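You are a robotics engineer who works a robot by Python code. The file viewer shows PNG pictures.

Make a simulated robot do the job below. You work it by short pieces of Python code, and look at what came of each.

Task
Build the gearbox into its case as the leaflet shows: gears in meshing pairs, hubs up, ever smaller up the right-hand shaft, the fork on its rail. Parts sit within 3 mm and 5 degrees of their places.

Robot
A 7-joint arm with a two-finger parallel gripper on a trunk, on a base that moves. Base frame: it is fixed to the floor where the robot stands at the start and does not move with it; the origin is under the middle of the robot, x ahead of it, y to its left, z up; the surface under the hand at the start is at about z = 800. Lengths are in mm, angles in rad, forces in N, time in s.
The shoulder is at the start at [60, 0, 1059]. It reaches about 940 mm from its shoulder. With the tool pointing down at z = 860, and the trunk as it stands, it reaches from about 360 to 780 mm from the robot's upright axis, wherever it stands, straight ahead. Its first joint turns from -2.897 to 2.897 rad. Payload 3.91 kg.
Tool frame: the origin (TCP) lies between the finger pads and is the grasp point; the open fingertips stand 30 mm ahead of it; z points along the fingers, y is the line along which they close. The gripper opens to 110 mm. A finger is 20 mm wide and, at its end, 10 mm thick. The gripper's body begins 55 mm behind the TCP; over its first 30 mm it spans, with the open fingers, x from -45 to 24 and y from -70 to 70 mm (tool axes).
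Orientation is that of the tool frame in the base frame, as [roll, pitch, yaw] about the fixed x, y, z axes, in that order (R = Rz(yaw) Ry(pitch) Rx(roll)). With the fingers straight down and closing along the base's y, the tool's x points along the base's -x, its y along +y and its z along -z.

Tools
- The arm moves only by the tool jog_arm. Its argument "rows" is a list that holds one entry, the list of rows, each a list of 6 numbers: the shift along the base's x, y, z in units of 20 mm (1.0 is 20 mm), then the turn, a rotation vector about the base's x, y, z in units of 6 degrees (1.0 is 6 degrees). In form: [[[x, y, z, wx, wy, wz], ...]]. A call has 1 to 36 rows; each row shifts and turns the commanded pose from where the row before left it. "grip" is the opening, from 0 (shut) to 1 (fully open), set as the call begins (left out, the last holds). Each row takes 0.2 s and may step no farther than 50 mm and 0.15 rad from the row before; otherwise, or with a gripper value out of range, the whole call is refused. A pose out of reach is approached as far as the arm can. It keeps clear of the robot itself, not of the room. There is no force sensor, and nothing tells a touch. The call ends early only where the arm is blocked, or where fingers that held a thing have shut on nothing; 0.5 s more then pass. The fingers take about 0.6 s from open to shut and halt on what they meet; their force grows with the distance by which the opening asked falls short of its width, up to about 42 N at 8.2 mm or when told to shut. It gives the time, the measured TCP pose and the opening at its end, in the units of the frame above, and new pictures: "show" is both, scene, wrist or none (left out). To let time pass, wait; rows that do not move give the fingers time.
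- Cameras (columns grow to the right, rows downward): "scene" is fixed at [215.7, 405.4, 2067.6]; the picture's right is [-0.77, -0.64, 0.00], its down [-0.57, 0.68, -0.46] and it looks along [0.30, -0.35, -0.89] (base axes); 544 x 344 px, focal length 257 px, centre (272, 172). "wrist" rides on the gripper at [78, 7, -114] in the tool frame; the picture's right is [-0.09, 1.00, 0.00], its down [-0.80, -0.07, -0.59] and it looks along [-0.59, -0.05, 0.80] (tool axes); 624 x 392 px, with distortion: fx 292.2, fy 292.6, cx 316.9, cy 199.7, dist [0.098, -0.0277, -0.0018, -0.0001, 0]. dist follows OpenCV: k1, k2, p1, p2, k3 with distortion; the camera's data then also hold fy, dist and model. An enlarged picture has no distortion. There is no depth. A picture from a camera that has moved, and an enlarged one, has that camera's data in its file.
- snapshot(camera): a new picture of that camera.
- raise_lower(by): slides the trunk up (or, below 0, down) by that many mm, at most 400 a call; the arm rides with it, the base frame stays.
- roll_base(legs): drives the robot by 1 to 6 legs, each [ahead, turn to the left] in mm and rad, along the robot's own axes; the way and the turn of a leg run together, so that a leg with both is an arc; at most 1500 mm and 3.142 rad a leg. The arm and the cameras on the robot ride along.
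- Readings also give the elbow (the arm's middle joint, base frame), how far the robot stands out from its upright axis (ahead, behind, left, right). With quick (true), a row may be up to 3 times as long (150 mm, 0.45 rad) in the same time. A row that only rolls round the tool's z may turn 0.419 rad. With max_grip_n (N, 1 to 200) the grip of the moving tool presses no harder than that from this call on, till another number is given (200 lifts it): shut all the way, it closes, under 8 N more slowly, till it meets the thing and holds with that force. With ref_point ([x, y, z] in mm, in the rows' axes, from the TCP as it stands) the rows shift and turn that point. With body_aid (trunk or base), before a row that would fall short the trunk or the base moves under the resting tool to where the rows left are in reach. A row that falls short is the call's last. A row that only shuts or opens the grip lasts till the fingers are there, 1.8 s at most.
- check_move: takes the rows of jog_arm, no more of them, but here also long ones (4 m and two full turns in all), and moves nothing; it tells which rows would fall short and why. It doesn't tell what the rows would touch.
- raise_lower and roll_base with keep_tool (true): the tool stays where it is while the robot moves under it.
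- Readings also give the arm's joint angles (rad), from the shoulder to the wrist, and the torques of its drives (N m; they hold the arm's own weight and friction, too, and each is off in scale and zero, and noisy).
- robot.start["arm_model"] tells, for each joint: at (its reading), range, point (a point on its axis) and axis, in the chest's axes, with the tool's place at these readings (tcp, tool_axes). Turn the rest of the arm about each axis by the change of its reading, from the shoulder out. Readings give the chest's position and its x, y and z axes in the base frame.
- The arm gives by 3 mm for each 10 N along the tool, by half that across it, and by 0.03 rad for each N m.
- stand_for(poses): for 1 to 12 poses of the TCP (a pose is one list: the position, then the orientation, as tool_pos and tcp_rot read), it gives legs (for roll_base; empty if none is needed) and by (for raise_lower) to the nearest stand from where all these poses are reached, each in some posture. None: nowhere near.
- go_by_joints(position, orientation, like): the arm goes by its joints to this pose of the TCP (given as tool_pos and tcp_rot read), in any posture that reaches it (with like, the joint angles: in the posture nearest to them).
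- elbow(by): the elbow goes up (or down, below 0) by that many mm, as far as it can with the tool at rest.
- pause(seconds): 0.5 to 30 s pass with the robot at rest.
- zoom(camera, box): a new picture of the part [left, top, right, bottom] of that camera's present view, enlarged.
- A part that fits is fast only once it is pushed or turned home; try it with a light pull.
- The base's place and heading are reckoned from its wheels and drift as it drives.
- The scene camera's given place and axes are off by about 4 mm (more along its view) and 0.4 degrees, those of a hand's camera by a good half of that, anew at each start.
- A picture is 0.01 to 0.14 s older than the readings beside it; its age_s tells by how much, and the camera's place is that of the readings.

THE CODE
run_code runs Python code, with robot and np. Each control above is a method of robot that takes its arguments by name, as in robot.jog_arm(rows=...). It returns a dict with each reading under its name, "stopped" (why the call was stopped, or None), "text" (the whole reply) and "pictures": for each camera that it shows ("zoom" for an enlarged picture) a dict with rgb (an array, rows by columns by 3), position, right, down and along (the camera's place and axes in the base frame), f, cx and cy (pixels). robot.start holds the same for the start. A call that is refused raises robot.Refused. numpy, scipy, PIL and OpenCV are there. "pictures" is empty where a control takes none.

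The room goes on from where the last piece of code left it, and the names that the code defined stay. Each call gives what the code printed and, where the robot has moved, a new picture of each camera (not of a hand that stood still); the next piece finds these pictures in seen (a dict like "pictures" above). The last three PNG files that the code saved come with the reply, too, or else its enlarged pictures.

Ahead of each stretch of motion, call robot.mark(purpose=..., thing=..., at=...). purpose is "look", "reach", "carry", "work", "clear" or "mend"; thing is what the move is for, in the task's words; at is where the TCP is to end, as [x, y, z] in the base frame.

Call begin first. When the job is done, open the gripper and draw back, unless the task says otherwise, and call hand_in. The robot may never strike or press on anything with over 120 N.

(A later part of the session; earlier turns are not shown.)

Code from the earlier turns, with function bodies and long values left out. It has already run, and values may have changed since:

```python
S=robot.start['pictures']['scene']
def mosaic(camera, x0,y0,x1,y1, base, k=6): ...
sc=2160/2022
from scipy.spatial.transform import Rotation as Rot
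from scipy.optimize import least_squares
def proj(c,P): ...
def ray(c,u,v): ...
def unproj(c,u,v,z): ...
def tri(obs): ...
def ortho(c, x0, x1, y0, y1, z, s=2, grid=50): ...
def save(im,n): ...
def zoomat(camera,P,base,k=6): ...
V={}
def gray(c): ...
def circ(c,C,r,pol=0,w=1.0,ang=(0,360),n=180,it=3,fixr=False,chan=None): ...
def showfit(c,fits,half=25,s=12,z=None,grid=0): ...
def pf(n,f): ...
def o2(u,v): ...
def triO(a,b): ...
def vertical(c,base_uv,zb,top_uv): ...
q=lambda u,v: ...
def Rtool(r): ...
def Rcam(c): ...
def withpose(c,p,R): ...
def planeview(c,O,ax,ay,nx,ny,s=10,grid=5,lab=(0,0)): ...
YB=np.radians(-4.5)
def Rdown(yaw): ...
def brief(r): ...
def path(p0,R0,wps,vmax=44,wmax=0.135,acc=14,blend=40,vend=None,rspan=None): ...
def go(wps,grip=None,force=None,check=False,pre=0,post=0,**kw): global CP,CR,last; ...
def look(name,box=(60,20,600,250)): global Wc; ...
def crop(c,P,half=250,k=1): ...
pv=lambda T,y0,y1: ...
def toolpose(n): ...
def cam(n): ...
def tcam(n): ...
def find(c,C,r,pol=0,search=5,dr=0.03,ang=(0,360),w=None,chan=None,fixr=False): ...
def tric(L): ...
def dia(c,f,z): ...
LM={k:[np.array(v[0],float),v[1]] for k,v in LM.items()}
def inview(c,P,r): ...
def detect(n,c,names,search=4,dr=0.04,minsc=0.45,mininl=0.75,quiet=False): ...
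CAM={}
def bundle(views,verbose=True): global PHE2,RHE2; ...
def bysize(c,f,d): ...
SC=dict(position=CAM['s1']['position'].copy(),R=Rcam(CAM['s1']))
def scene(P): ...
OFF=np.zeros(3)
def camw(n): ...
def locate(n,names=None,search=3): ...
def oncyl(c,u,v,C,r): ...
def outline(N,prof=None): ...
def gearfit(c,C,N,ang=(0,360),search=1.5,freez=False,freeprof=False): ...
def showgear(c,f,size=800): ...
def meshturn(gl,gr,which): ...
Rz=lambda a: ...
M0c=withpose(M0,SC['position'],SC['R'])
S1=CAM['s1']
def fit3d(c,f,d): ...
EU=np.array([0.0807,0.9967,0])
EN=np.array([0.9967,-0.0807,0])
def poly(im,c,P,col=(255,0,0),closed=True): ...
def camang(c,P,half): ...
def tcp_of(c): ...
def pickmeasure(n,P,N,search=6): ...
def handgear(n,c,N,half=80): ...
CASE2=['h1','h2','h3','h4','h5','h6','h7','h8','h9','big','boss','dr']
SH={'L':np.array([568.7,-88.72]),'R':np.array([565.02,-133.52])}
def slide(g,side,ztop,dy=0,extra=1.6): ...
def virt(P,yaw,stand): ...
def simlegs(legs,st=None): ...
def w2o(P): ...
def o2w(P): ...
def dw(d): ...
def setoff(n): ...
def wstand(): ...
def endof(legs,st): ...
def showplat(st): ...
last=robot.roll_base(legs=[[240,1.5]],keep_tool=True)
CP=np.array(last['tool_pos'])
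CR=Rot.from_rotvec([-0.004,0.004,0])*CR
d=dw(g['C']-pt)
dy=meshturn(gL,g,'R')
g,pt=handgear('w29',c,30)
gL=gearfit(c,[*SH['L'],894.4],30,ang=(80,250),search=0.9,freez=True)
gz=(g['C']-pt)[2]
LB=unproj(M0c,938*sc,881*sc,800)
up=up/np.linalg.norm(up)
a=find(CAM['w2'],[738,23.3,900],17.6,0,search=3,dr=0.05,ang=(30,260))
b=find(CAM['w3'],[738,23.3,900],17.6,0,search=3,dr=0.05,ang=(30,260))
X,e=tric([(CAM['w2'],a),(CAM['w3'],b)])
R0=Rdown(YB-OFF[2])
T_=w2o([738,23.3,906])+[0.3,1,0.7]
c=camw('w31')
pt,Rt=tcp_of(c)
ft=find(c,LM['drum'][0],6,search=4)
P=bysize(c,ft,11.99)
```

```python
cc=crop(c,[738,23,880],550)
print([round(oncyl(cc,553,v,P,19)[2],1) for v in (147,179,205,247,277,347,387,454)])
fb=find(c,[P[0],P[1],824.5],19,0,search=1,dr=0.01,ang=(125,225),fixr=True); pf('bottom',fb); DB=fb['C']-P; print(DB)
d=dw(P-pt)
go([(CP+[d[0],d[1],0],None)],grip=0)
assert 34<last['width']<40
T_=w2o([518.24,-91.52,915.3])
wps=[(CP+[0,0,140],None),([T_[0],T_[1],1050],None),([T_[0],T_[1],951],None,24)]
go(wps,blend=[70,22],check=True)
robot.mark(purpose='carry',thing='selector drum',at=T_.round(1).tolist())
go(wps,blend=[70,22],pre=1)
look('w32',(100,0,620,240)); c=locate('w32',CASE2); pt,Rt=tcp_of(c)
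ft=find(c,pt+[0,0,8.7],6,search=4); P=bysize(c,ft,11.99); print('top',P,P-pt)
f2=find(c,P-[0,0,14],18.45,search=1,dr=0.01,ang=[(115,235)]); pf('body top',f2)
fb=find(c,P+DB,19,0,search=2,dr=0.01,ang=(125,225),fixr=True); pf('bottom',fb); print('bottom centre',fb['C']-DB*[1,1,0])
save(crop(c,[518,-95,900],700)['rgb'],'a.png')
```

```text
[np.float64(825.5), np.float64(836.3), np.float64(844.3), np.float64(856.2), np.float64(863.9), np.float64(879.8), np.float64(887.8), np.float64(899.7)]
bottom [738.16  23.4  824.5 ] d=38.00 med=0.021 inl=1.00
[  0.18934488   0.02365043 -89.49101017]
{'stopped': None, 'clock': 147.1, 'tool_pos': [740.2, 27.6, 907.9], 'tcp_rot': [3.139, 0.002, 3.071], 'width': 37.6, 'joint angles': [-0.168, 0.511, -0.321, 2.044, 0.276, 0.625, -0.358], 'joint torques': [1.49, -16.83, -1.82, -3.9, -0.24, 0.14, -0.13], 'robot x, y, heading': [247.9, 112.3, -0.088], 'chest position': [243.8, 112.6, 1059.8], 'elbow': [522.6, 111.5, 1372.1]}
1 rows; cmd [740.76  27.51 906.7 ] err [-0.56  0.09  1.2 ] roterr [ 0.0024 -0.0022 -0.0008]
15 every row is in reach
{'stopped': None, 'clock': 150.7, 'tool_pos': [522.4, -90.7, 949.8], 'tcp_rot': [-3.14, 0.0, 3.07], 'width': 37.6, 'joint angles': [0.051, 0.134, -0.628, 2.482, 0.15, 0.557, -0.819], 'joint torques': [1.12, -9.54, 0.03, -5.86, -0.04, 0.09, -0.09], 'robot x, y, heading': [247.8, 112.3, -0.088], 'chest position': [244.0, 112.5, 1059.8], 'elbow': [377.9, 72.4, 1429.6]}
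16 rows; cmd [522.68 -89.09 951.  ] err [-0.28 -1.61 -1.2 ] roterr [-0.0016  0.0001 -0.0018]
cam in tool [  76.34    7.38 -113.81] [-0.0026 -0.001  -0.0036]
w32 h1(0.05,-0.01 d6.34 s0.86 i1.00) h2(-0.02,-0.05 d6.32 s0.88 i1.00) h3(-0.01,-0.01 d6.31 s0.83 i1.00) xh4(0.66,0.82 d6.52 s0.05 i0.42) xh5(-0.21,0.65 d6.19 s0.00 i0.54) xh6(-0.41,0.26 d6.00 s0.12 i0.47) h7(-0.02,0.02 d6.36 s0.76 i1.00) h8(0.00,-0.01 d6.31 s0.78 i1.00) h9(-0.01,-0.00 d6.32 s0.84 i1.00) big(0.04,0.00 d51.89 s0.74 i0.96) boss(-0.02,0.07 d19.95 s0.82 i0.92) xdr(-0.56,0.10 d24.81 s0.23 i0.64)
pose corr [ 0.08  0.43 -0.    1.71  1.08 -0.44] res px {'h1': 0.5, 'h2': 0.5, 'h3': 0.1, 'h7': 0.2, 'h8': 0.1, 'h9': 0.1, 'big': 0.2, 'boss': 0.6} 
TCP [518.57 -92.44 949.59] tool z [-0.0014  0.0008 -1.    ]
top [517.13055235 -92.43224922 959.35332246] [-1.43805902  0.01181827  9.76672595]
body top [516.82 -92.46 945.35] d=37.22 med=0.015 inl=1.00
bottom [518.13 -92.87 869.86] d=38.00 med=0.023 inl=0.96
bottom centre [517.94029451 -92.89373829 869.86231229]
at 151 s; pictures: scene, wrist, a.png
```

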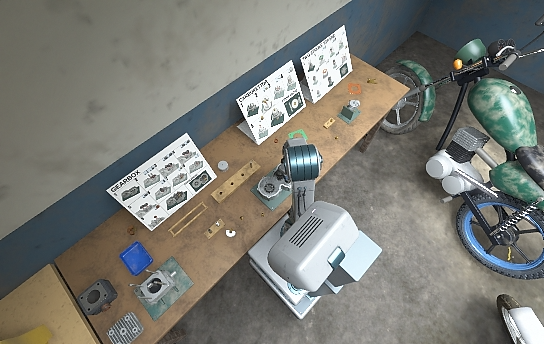

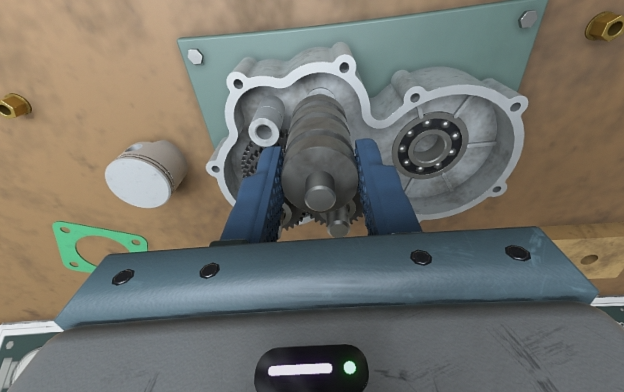

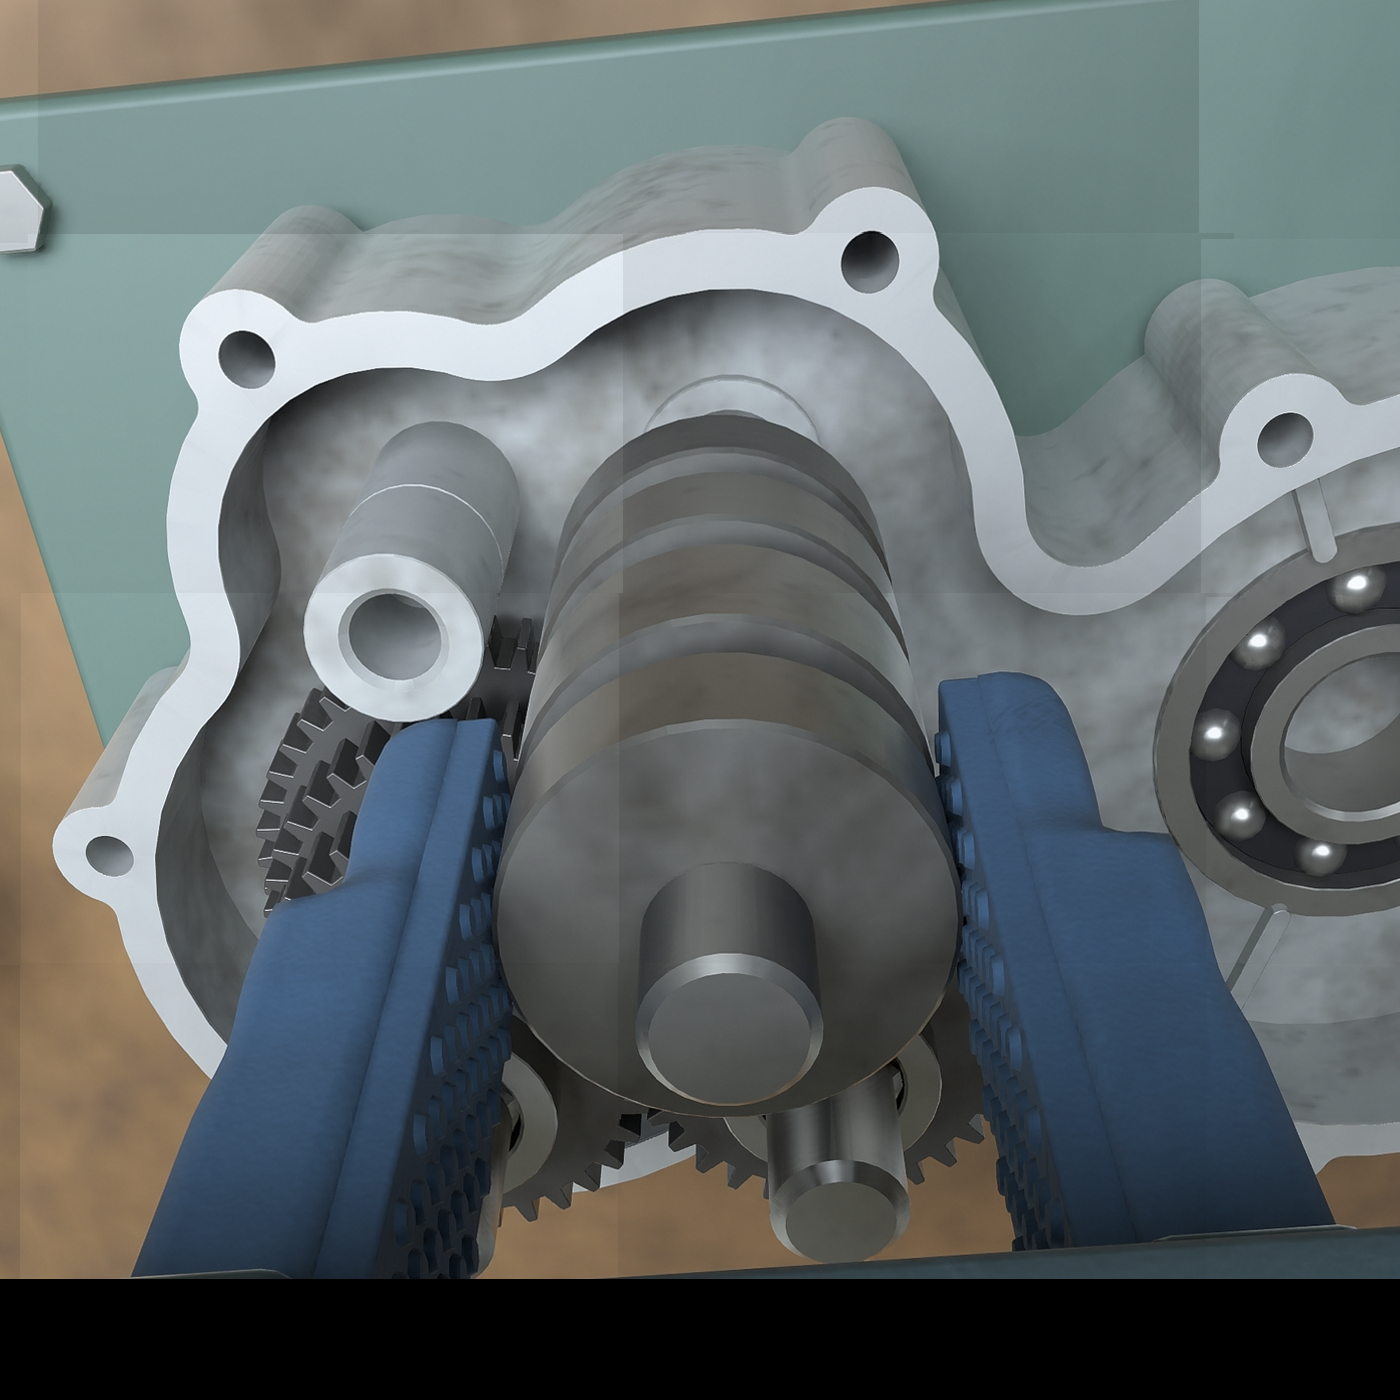

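```python
robot.mark(purpose='carry',thing='selector drum',at=T_.round(1).tolist())
go([(CP+[0.05,1.4,-9],None),(CP+[0.05,1.4,-36.5],None)],vmax=8,blend=3)
look('w33',(100,0,620,240)); c=locate('w33',CASE2); pt,Rt=tcp_of(c)
ft=find(c,pt+[0,0,9.2],6,search=4); P=bysize(c,ft,11.99); print('top',P,P-pt)
fb=find(c,P+DB,19,0,search=2,dr=0.01,ang=(125,225),fixr=True); pf('bottom',fb)
save(crop(c,[518,-95,880],600)['rgb'],'a.png')
c21=withpose(V['w21'],V['w21']['position'],Rcam(V['w21']))
OFF_now=OFF.copy(); OFF[:]=[-3.5278+0.9,-7.6924-0.3,-0.0221]; C21=camw('w21'); OFF[:]=OFF_now
k=crop(C21,[572,-1045,810],250,2); k2=crop(S1,[560,-1060,808],50,10); save(np.hstack([k['rgb'],k2['rgb']]),'b.png')
```

```text
{'stopped': None, 'clock': 151.9, 'tool_pos': [523.4, -87.6, 916.7], 'tcp_rot': [-3.14, 0.0, 3.07], 'width': 37.6, 'joint angles': [0.082, 0.248, -0.606, 2.51, 0.328, 0.449, -0.988], 'joint torques': [0.81, -8.19, 0.03, -1.47, 0.02, 0.24, -0.16], 'robot x, y, heading': [247.9, 112.3, -0.088], 'chest position': [243.4, 112.6, 1060.0], 'elbow': [421.7, 66.2, 1422.2]}
5 rows; cmd [522.73 -87.69 914.5 ] err [0.67 0.09 2.2 ] roterr [-0.0016  0.0001 -0.0018]
cam in tool [  78.98    6.49 -113.71] [-0.0027 -0.0007 -0.0039]
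w33 h1(0.05,-0.01 d6.34 s0.87 i1.00) h2(-0.03,-0.05 d6.33 s0.86 i1.00) h3(0.01,-0.01 d6.32 s0.83 i1.00) h7(-0.04,-0.01 d6.32 s0.76 i0.98) h8(0.00,0.01 d6.33 s0.77 i1.00) h9(-0.03,-0.01 d6.32 s0.83 i1.00) big(0.07,0.02 d51.88 s0.71 i0.98) boss(-0.02,0.07 d19.95 s0.54 i0.97) xdr(-0.23,-0.61 d24.49 s0.10 i0.43)
pose corr [ 0.33 -0.83 -0.56  2.4   1.45 -0.74] res px {'h1': 0.6, 'h2': 0.6, 'h3': 0.1, 'h7': 0.2, 'h8': 0.1, 'h9': 0.3, 'big': 0.5, 'boss': 0.7} 
TCP [518.45 -90.89 915.83] tool z [-0.0019  0.0015 -1.    ]
top [518.17570046 -91.12275166 924.02452961] [-0.27027668 -0.23412832  8.19083465]
bottom [518.29 -91.3  834.53] d=38.00 med=0.023 inl=1.00
at 152 s; pictures: scene, wrist, a.png, b.png
```

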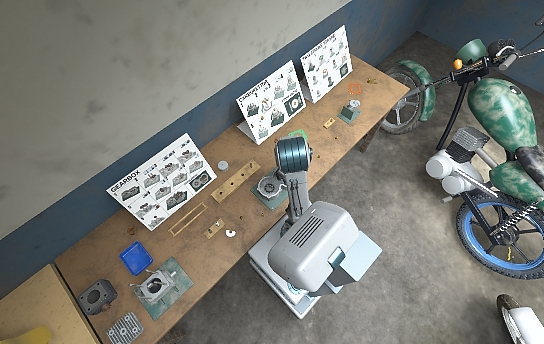

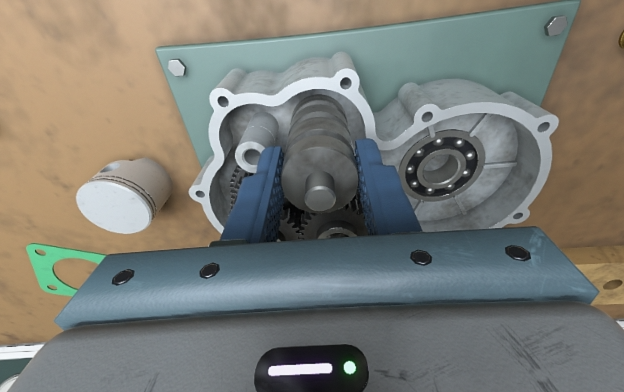

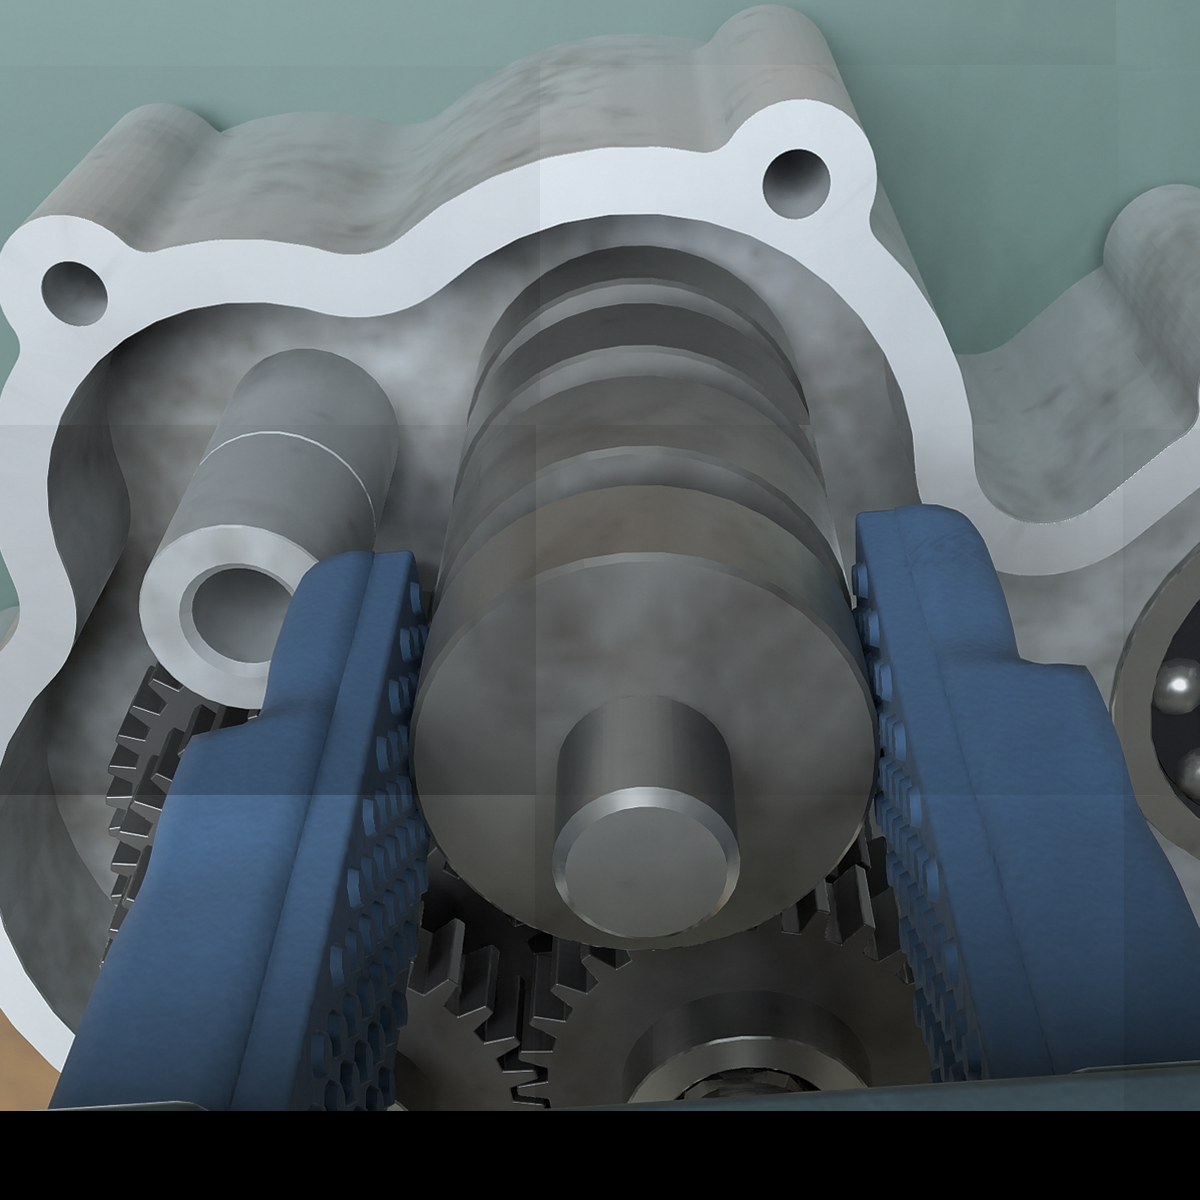

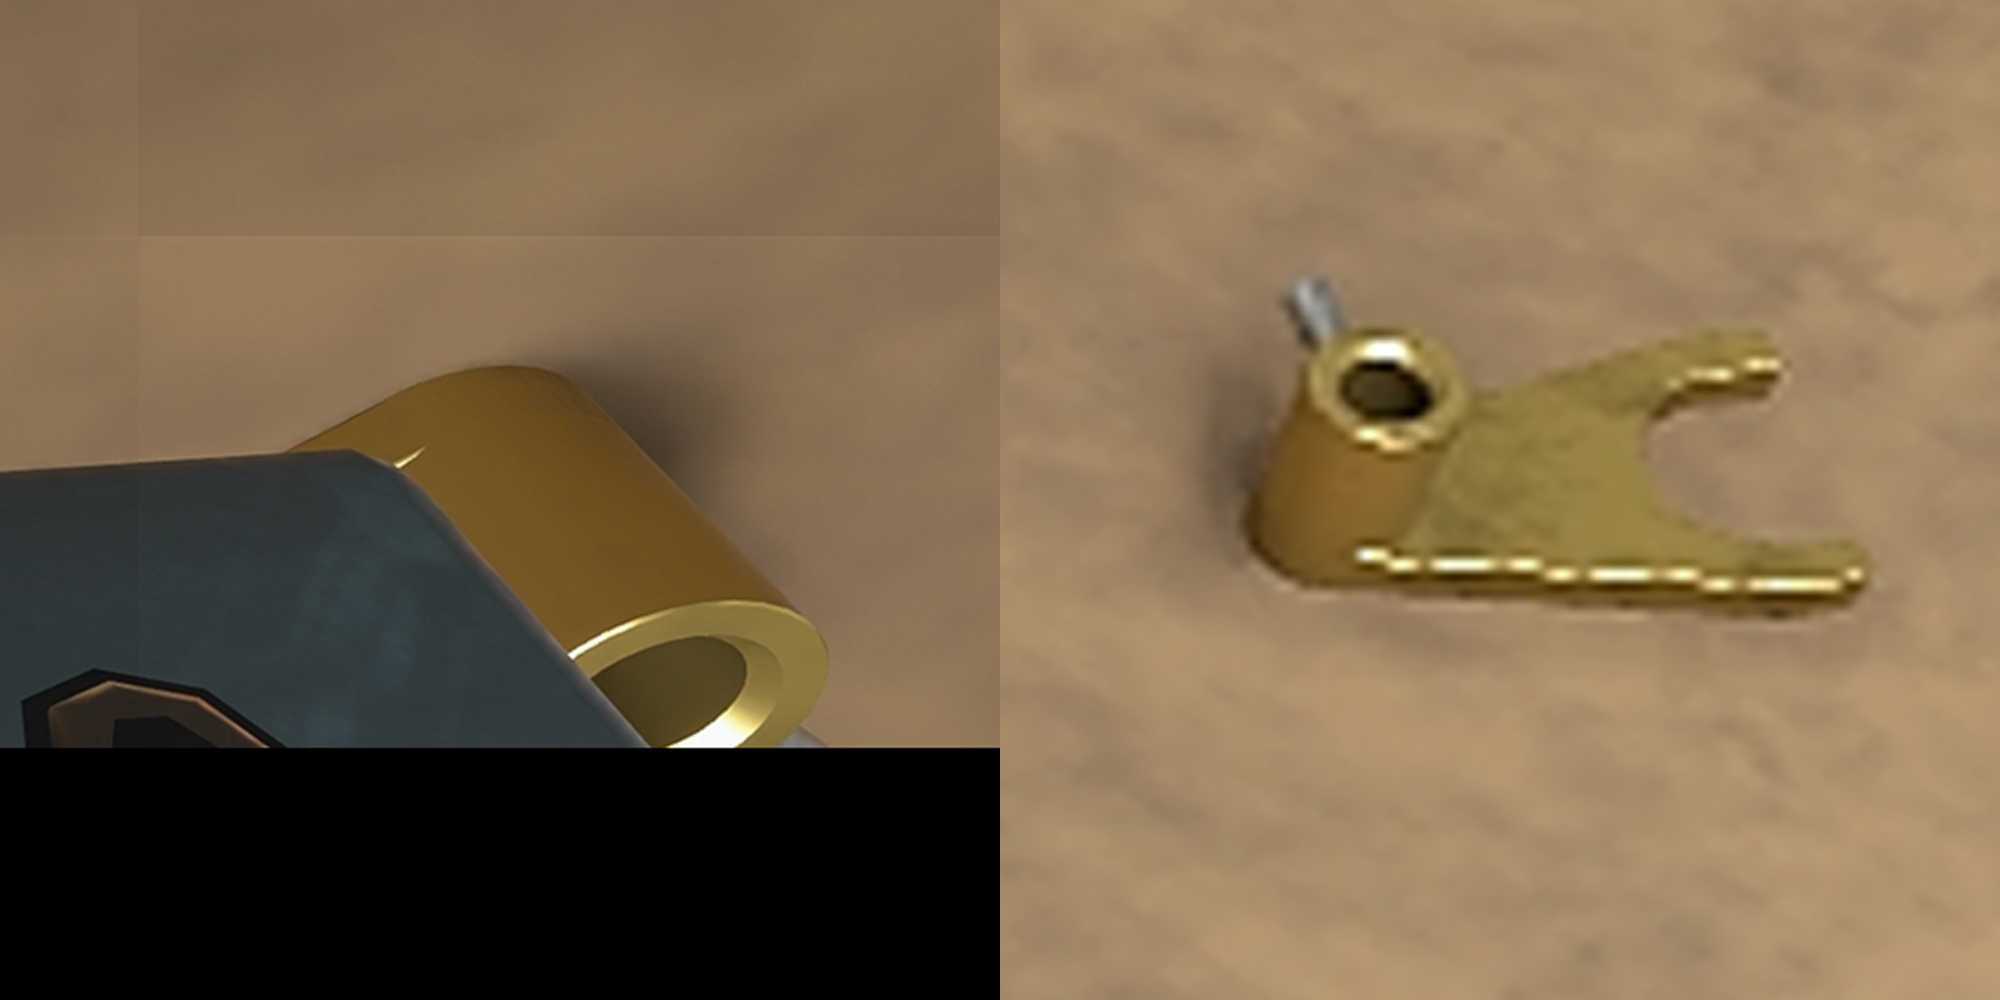

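```python
FS,e=tri([(k,667,692),(k2,386,386)]); print('sleeve top',FS,e)
p1=unproj(k2,778,350,804.5); p2=unproj(k2,865,562,804.5); mid=(p1+p2)/2; print(p1,p2,np.linalg.norm(p1-p2),np.linalg.norm((mid-FS)[:2]),np.degrees(np.arctan2(*(mid-FS)[1::-1])))
st=wstand(); print(st)
G={'sp':np.array([745,-272,812.])}
for legs in ([[-170,-1.5],[530,0],[170,1.4]],[[-150,-1.5],[530,0],[140,1.4]],[[-160,-1.55],[520,0],[170,1.4]]): simlegs(legs,st)
save(ortho(S1,510,600,-1105,-1025,804.5,s=10,grid=10),'a.png')
```

```text
sleeve top [  575.96660261 -1050.41644966   822.09703798] [0.29, 0.29]
[  549.93160658 -1105.33072213   804.5       ] [  525.78028112 -1082.29587613   804.5       ] 33.375000396052684 57.75559587577896 -131.28926415305585
[np.float64(240.72551760206767), np.float64(112.59678696778869), np.float64(-0.09632722558272547)]
[ 222.5  -423.73   -0.2 ] max n 466 {'sp': (492, 31), 'L': (450, 62), 'R': (414, 58), 'dr': (418, 67), 'boss': (385, 64), 'rail': (598, 52), 'fork': (675, -53)}
[ 217.31 -415.77   -0.2 ] max n 470 {'sp': (494, 30), 'L': (448, 60), 'R': (412, 57), 'dr': (414, 65), 'boss': (382, 63), 'rail': (597, 51), 'fork': (685, -53)}
[ 199.96 -422.31   -0.25] max n 450 {'sp': (514, 33), 'L': (467, 62), 'R': (432, 59), 'dr': (432, 67), 'boss': (401, 64), 'rail': (616, 54), 'fork': (684, -49)}
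at 152 s; pictures: a.png
```

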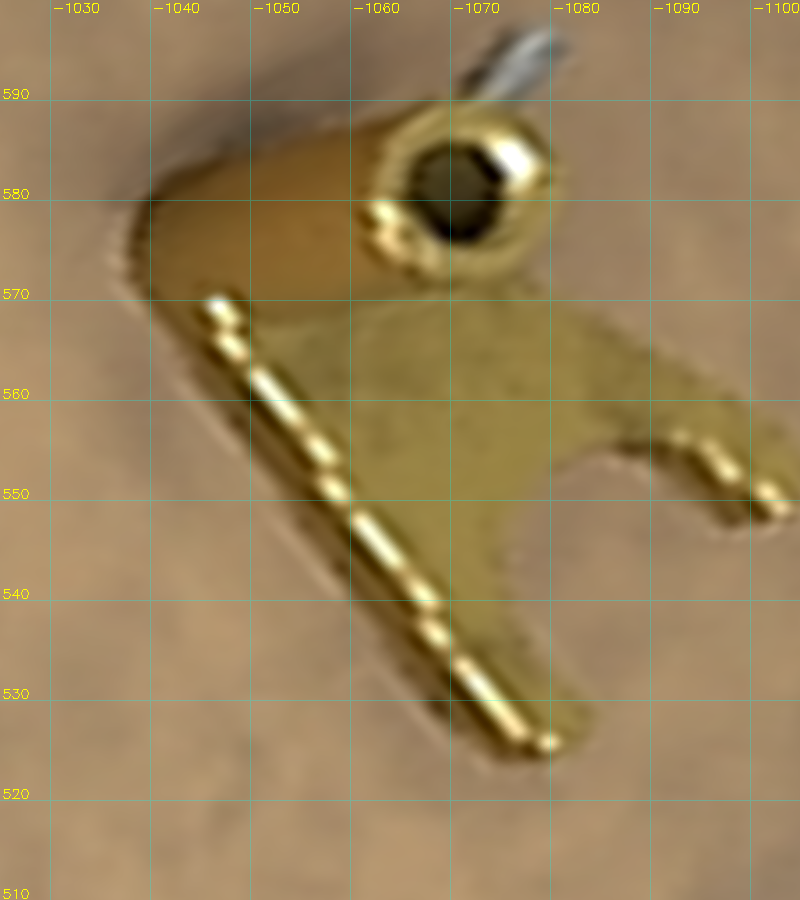

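```python
tg=np.r_[(200*EN-445*EU)[:2],-0.30]
mkl=lambda p:[[150*p[0],p[0]],[p[1],0],[140*p[2],p[2]]]
sol=least_squares(lambda p:(endof(mkl(p),st)-tg)*[1,1,300],[-1.5,530,1.3]); legs=np.round(mkl(sol.x),3).tolist(); print(legs); simlegs(legs,st)
robot.mark(purpose='clear',thing='selector drum',at=[CP[0],CP[1],1020])
go([([CP[0],CP[1],1020],None)],grip=46,pre=1)
robot.mark(purpose='reach',thing='fork',at=w2o([576,-1050,837]).round(1).tolist())
last=robot.roll_base(legs=legs); print(last['text'])
CP=np.array(last['tool_pos']); CR=Rot.from_euler('xyz',last['tcp_rot'])
st=wstand(); print(st); simlegs([[0,0]],st); showplat(st)
look('w34',(100,0,624,240)); c=camw('w34')
Sx=withpose(mosaic('scene',260,60,410,220,S),SC['position'],SC['R'])
save(np.hstack([ortho(c,440,800,-900,-460,810,s=2,grid=20),ortho(Sx,440,800,-900,-460,810,s=2,grid=20)]),'b.png')
```

```text
[[-231.445, -1.543], [589.894, 0.0], [187.501, 1.339]]
[ 163.39 -459.69   -0.3 ] max n 418 {'sp': (563, 39), 'L': (522, 65), 'R': (487, 62), 'dr': (487, 70), 'boss': (456, 67), 'rail': (671, 57), 'fork': (667, -41)}
{'stopped': None, 'clock': 153.9, 'tool_pos': [521.1, -88.1, 1020.8], 'tcp_rot': [-3.14, 0.002, 3.07], 'width': 45.5, 'joint angles': [-0.066, -0.08, -0.684, 2.402, -0.072, 0.803, -0.583], 'joint torques': [1.15, -4.87, 1.03, -6.25, 0.06, 0.0, -0.15], 'robot x, y, heading': [247.9, 112.3, -0.088], 'chest position': [243.5, 112.5, 1059.8], 'elbow': [301.4, 82.5, 1439.3]}
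7 rows; cmd [ 522.73  -87.69 1020.  ] err [-1.63 -0.41  0.8 ] roterr [-0.0017 -0.0019 -0.0018]
clock: 164.7
tool_pos: [418.7, -713.0, 1020.0]
tcp_rot: [3.139, 0.002, 2.872]
width: 45.5
joint angles: [-0.066, -0.079, -0.682, 2.402, -0.066, 0.803, -0.586]
joint torques: [1.02, -6.05, 0.9, -5.93, -0.05, -0.03, -0.11]
elbow: [237.0, -501.4, 1442.1]
trunk travel left (down, up): [-505.0, 105.0]
robot x, y, heading: [187.3, -461.7, -0.286]
stands out: [353.0, 257.0, 258.0, 258.0]
chest position: [185.5, -462.5, 1060.0]
chest axes: [[0.9595, -0.2818, 0.0001], [0.2818, 0.9595, 0.0], [-0.0001, 0.0, 1.0]]
cut short: leg 1
[np.float64(177.81389301796264), np.float64(-461.9765743118556), np.float64(-0.2943803521278166)]
[ 177.81 -461.98   -0.29] max n 427 {'sp': (550, 39), 'L': (514, 66), 'R': (478, 63), 'dr': (480, 71), 'boss': (448, 68), 'rail': (661, 58), 'fork': (658, -42)}
cam in tool [  78.61    5.9  -114.54] [ 0.0006  0.0001 -0.0034]
at 165 s; pictures: scene, wrist, a.png, b.png
```

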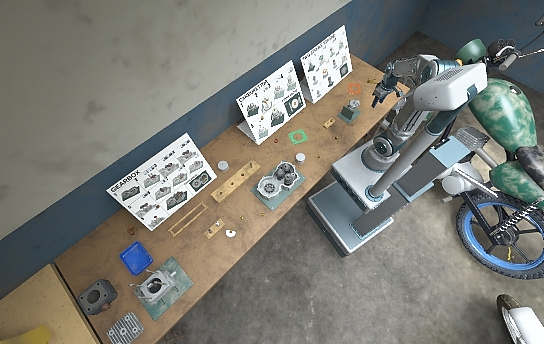

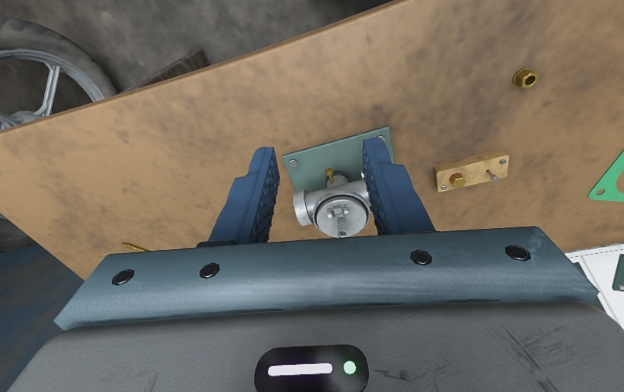

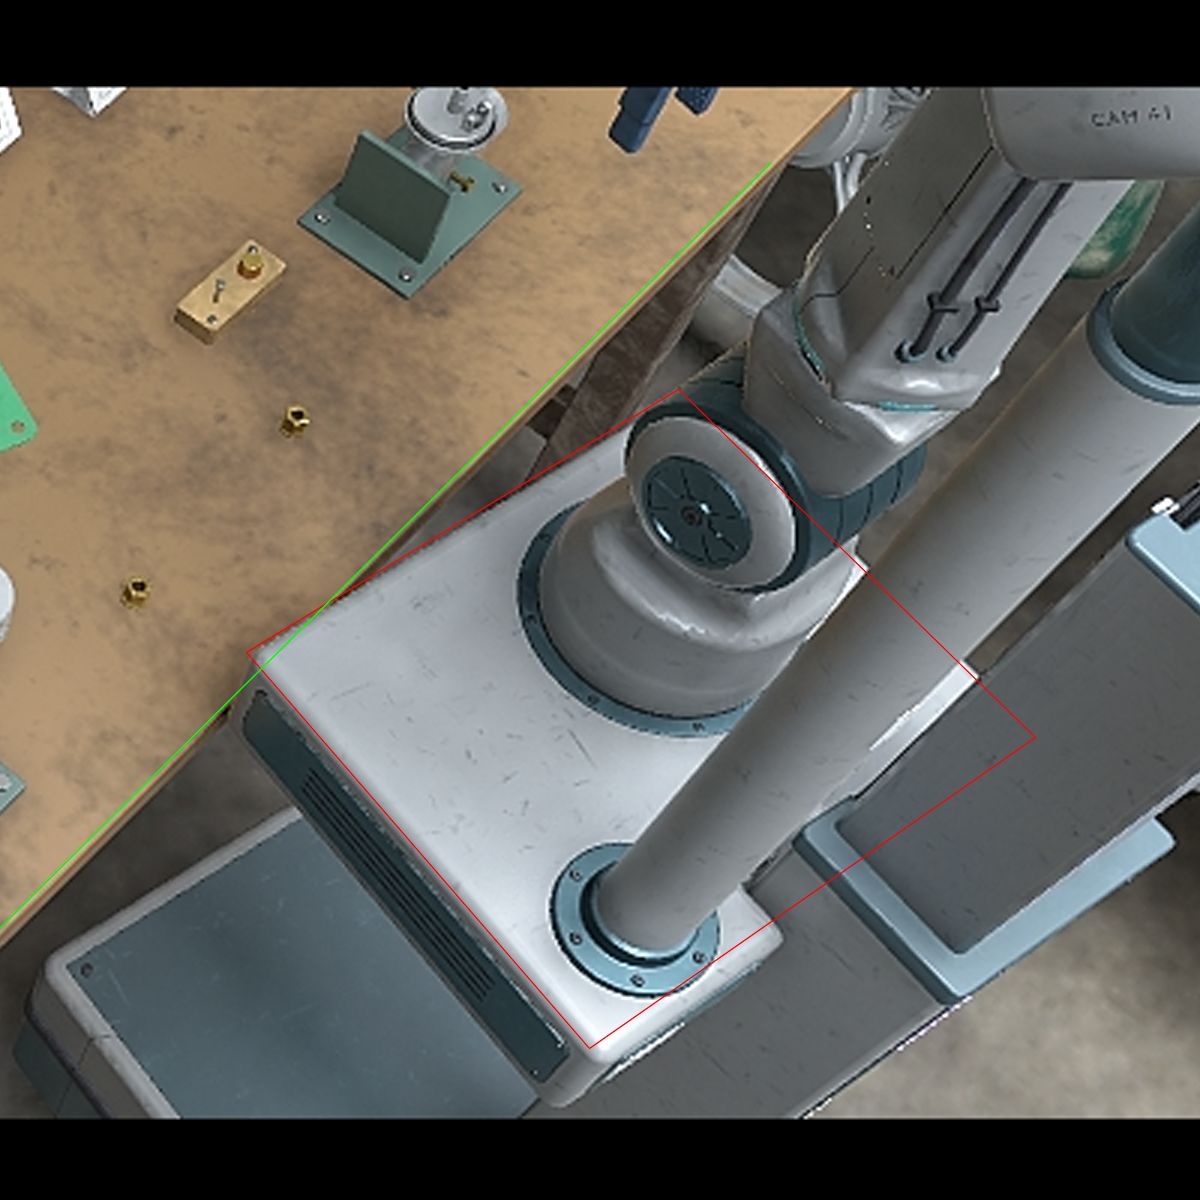

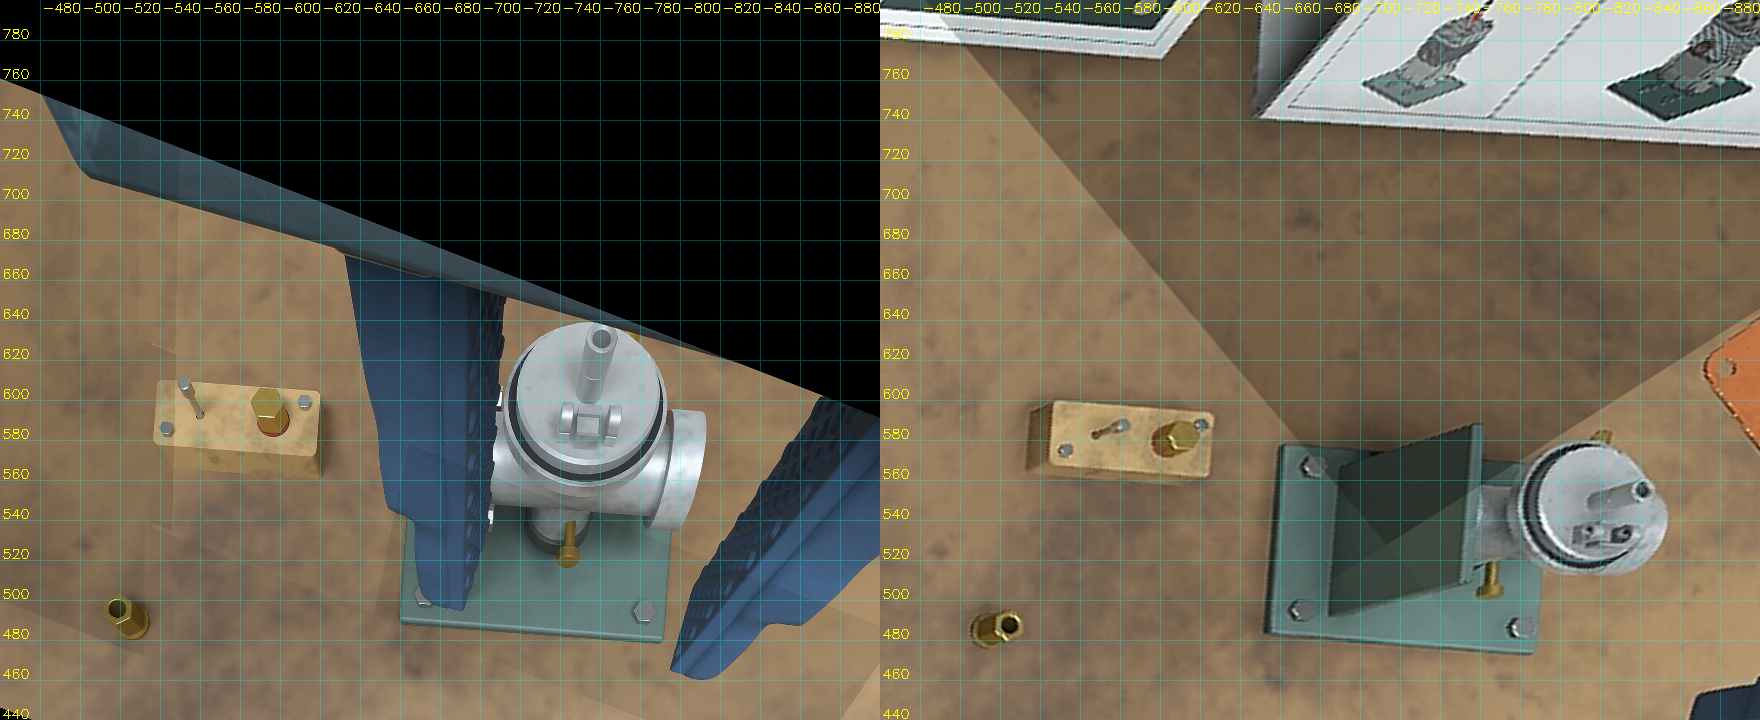

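```python
print(last['stopped'])
Po=w2o([494.5,-782,810]); OFF[:]=[0,0,-0.0147]; OFF[:2]=(np.array([486.2,-781.5,810])-o2w(Po))[:2]; print(OFF)
RF=Rdown(np.radians(-41.3)-OFF[2])
T_=w2o([576,-1050.4,837])
robot.mark(purpose='reach',thing='fork',at=T_.round(1).tolist())
go([(T_+[-20,50,150],RF),(T_+[0,0,85],None),(T_+[0,0,27],None,26)],blend=[45,30],grip=32)
look('w35',(120,0,520,240)); c=camw('w35'); pt,Rt=tcp_of(c); print(pt,Rt[:,2])
save(crop(c,[562,-1065,810],650)['rgb'],'a.png')
save(ortho(c,510,610,-1120,-1025,804.5,s=12,grid=10),'b.png')
```

```text
None
[-8.77806945 -2.63210381 -0.0147    ]
{'stopped': None, 'clock': 167.9, 'tool_pos': [598.5, -1049.6, 863.6], 'tcp_rot': [-3.139, -0.006, 2.44], 'width': 31.4, 'joint angles': [0.466, 1.122, -0.562, 1.047, 0.562, 1.112, -0.59], 'joint torques': [0.23, -26.51, -3.34, -5.8, -0.05, -0.07, -0.09], 'robot x, y, heading': [187.3, -461.7, -0.286], 'chest position': [185.5, -462.1, 1058.6], 'elbow': [487.2, -738.5, 1193.1]}
14 rows; cmd [  598.71 -1047.3    864.  ] err [-0.21 -2.3  -0.4 ] roterr [0.0019 0.0063 0.0045]
cam in tool [  79.47    7.88 -113.65] [-0.0024 -0.0029  0.0002]
[  575.33059082 -1051.89080372   863.45208823] [-0.00534569  0.0019469  -0.99998382]
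at 168 s; pictures: scene, wrist, a.png, b.png
```

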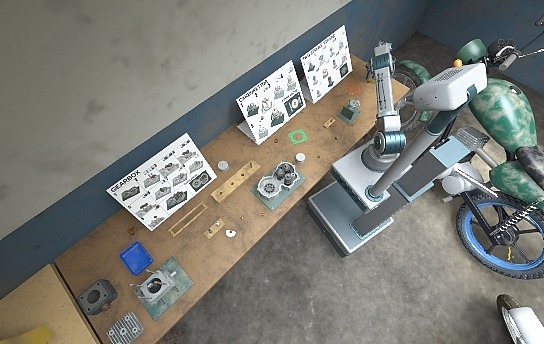

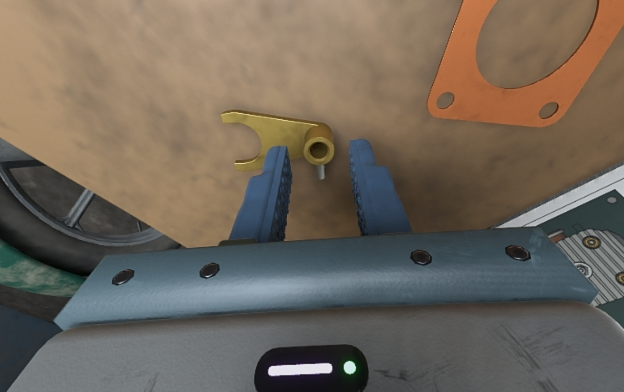

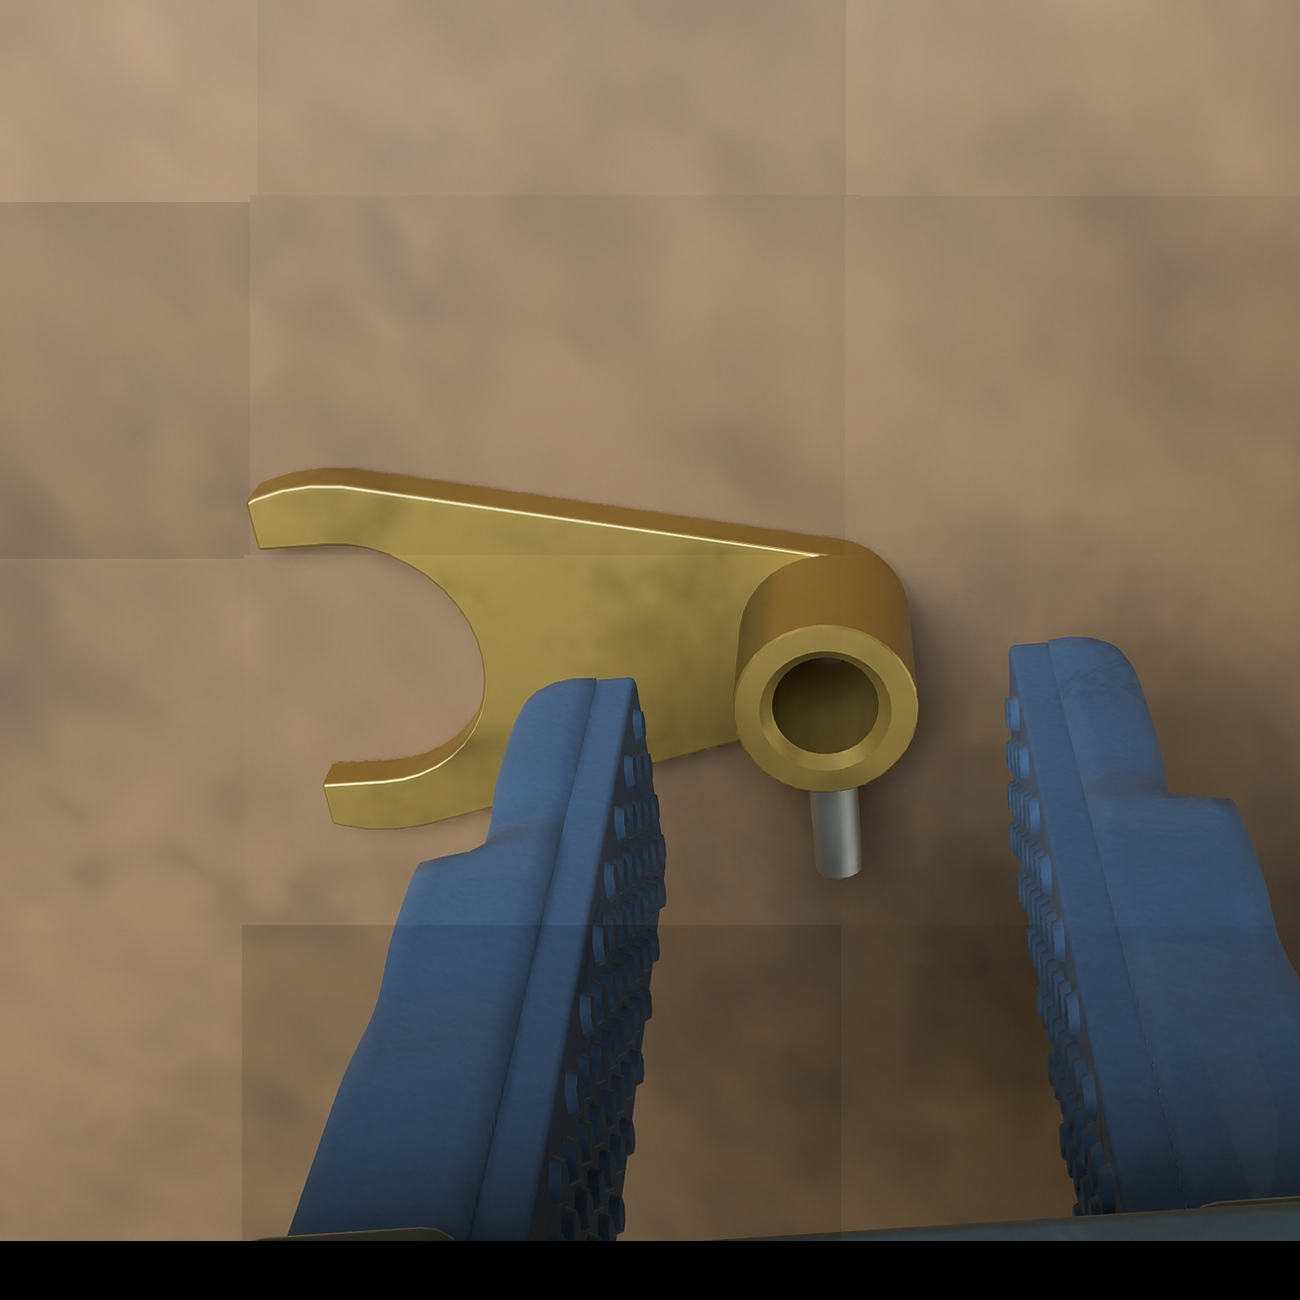

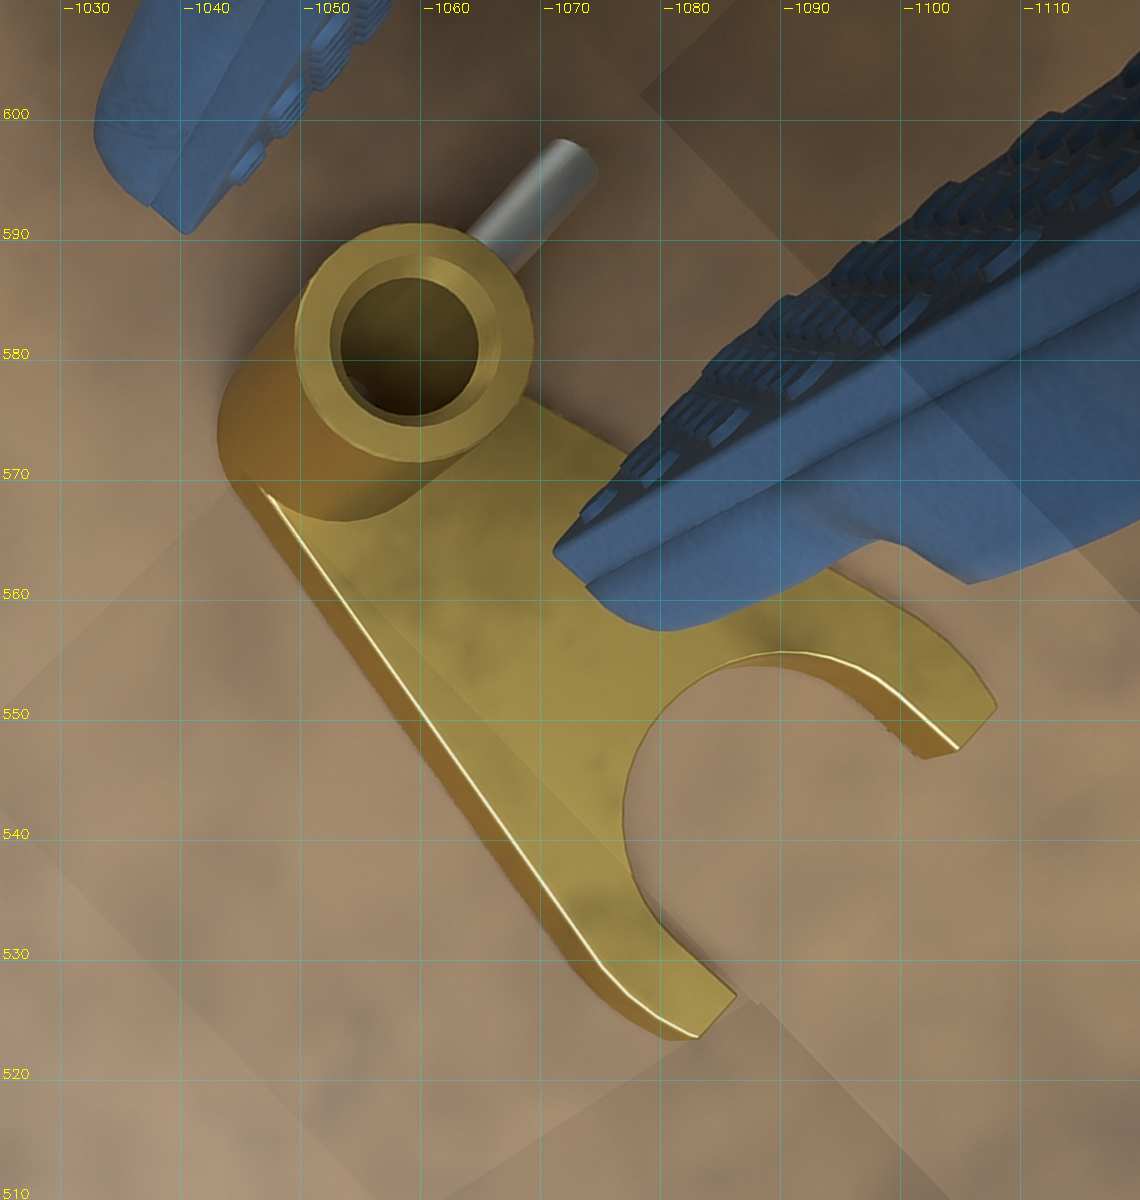

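```python
ob=lambda u,v:np.array([610-v/12,-1025-u/12,804.5])
fs=find(c,ob(790,820),13.9,0,search=1,dr=0.03,ang=(-35,135)); pf('slot',fs)
fb=find(c,ob(340,413),9,0,search=1,dr=0.03,ang=(140,225)); pf('sleeve base',fb)
fo=find(c,ob(414,342),9.9,0,search=1,dr=0.02); pf('sleeve top outer',fo)
fc=find(c,ob(415,341),7.15,0,search=1,dr=0.02); pf('chamfer',fc)
fi=find(c,ob(410,347),5.75,1,search=1,dr=0.02); pf('bore',fi)
for z in (821,822,823):
    P=unproj(c,*proj(c,fc['C']),z); v=fs['C']-P; print(z,P.round(2),np.linalg.norm(v[:2]).round(2),np.degrees(np.arctan2(v[1],v[0])).round(2),dia(c,fo,z),dia(c,fc,z),dia(c,fi,z-1.2))
t1,t2=ob(959,749),ob(737,995); print('slot width',np.linalg.norm(t1-t2),'dir',np.degrees(np.arctan2(*(t1-t2)[1::-1]))-90)
print('thickness',vertical(c,proj(c,ob(959,749)),804.5,proj(c,ob(924,759))))
FTIPS=[ob(997,706),ob(959,749),ob(737,995),ob(698,1037)]
print('tool x dir',np.degrees(np.arctan2(Rt[1,0],Rt[0,0])))
```

```text
slot [  541.85 -1090.47   804.5 ] d=27.47 med=0.017 inl=1.00
sleeve base [  575.76 -1053.39   804.5 ] d=18.36 med=0.018 inl=0.95
sleeve top outer [  581.52 -1059.43   804.5 ] d=19.95 med=0.031 inl=0.85
chamfer [  581.62 -1059.59   804.5 ] d=14.31 med=0.007 inl=1.00
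bore [  581.15 -1059.1    804.5 ] d=11.50 med=0.006 inl=1.00
821 [  575.81 -1053.6    821.  ] 50.13 -132.65 18.03259090809589 12.934033025899033 10.478142147055744
822 [  575.46 -1053.23   822.  ] 50.16 -132.07 17.91643949576677 12.8507224128692 10.411168074644245
823 [  575.11 -1052.87   823.  ] 50.2 -131.49 17.800288083437653 12.767411799839369 10.344194002232745
slot width 27.613402542968153 dir -132.06432655357884
thickness (array([  547.6, -1104.9,   804.5]), array([799.7]), array([1. , 0.5]))
tool x dir 138.88884061456537
at 168 s; pictures: none, as the robot has not moved
```

```python
P=unproj(c,*proj(c,fc['C']),822.3); d=dw(P-pt)
CR=Rot.from_rotvec([0.002,0.005,0])*CR
RF=Rz(np.radians(-0.9))*RF
go([(CP+[d[0],d[1],-9],RF),(CP+[d[0],d[1],836.6-pt[2]],None)],vmax=10,blend=3)
go([],grip=0,pre=1)
assert 15<last['width']<20
RP=Rdown(YB+np.pi/2-OFF[2])
BOSS=LM['boss'][0]*[1,1,0]
T_=w2o(BOSS-42*EN-6*EU+[0,0,960])
wps=[(CP+[0,0,110],None),(CP+[-10,120,178],Rz(0.3)*CR),([T_[0]+70,T_[1]-330,1015],Rz(1.6)*CR),([T_[0],T_[1],1005],RP),(T_,None,20)]
go(wps,blend=[50,60,120,20],check=True)
robot.mark(purpose='carry',thing='fork',at=w2o(BOSS+[0,0,914.6]).round(1).tolist())
go(wps,blend=[50,60,120,20])
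look('w36',(60,0,520,240)); c=locate('w36',CASE2,search=12); setoff('w36'); pt,Rt=tcp_of(c)
save(crop(c,[515,-130,900],750)['rgb'],'a.png')
```

```text
{'stopped': None, 'clock': 169.1, 'tool_pos': [598.3, -1049.2, 837.4], 'tcp_rot': [-3.139, 0.006, 2.424], 'width': 31.4, 'joint angles': [0.475, 1.161, -0.548, 1.045, 0.574, 1.068, -0.578], 'joint torques': [0.71, -26.55, -3.61, -5.8, -0.08, 0.02, -0.13], 'robot x, y, heading': [187.3, -461.7, -0.286], 'chest position': [185.4, -462.1, 1058.6], 'elbow': [493.7, -742.9, 1182.8]}
4 rows; cmd [  598.75 -1048.53   837.15] err [-0.45 -0.67  0.25] roterr [-0.0059 -0.0028  0.0042]
{'stopped': None, 'clock': 169.6, 'tool_pos': [598.3, -1049.3, 837.3], 'tcp_rot': [-3.139, 0.006, 2.424], 'width': 16.8, 'joint angles': [0.475, 1.161, -0.548, 1.044, 0.574, 1.068, -0.578], 'joint torques': [0.73, -26.23, -3.27, -5.91, -0.07, -0.13, -0.12], 'robot x, y, heading': [187.3, -461.7, -0.286], 'chest position': [185.5, -462.1, 1058.6], 'elbow': [492.6, -744.8, 1183.3]}
1 rows; cmd [  598.75 -1048.53   837.15] err [-0.45 -0.77  0.15] roterr [-0.0059 -0.0028  0.0042]
29 every row is in reach
{'stopped': None, 'clock': 175.9, 'tool_pos': [482.2, -132.4, 959.1], 'tcp_rot': [3.138, 0.002, -1.64], 'width': 16.8, 'joint angles': [-1.061, 0.353, 0.225, 2.084, -0.11, 0.716, -0.433], 'joint torques': [1.03, -15.75, 1.18, -5.4, -0.01, -0.01, -0.14], 'robot x, y, heading': [187.3, -461.7, -0.286], 'chest position': [185.2, -463.7, 1060.5], 'elbow': [356.0, -359.5, 1403.4]}
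29 rows; cmd [ 482.03 -130.59  960.  ] err [ 0.17 -1.81 -0.9 ] roterr [ 0.0022  0.0035 -0.0054]
cam in tool [  77.09    8.18 -114.53] [-0.003  -0.0029 -0.0022]
w36 h1(-0.00,-0.02 d6.37 s0.41 i0.98) h2(-0.01,0.01 d6.32 s0.86 i1.00) h3(0.02,0.01 d6.33 s0.81 i1.00) h4(-0.00,-0.01 d6.32 s0.77 i1.00) xh5(-0.10,0.01 d6.42 s0.39 i0.85) xh9(-0.78,0.96 d6.66 s0.01 i0.46) xboss(-0.04,-0.26 d19.38 s0.18 i0.66) xdr(-0.52,0.52 d24.94 s0.01 i0.48)
pose corr [-1.13  0.42  0.01  1.22  0.24  1.47] res px {'h1': 0.1, 'h2': 0.1, 'h3': 0.1, 'h4': 0.1} 
TCP [ 471.17 -132.93  959.49] tool z [-0.0044  0.0043 -1.    ]
OFF [-10.0979  -1.943   -0.0132]
at 176 s; pictures: scene, wrist, a.png
```

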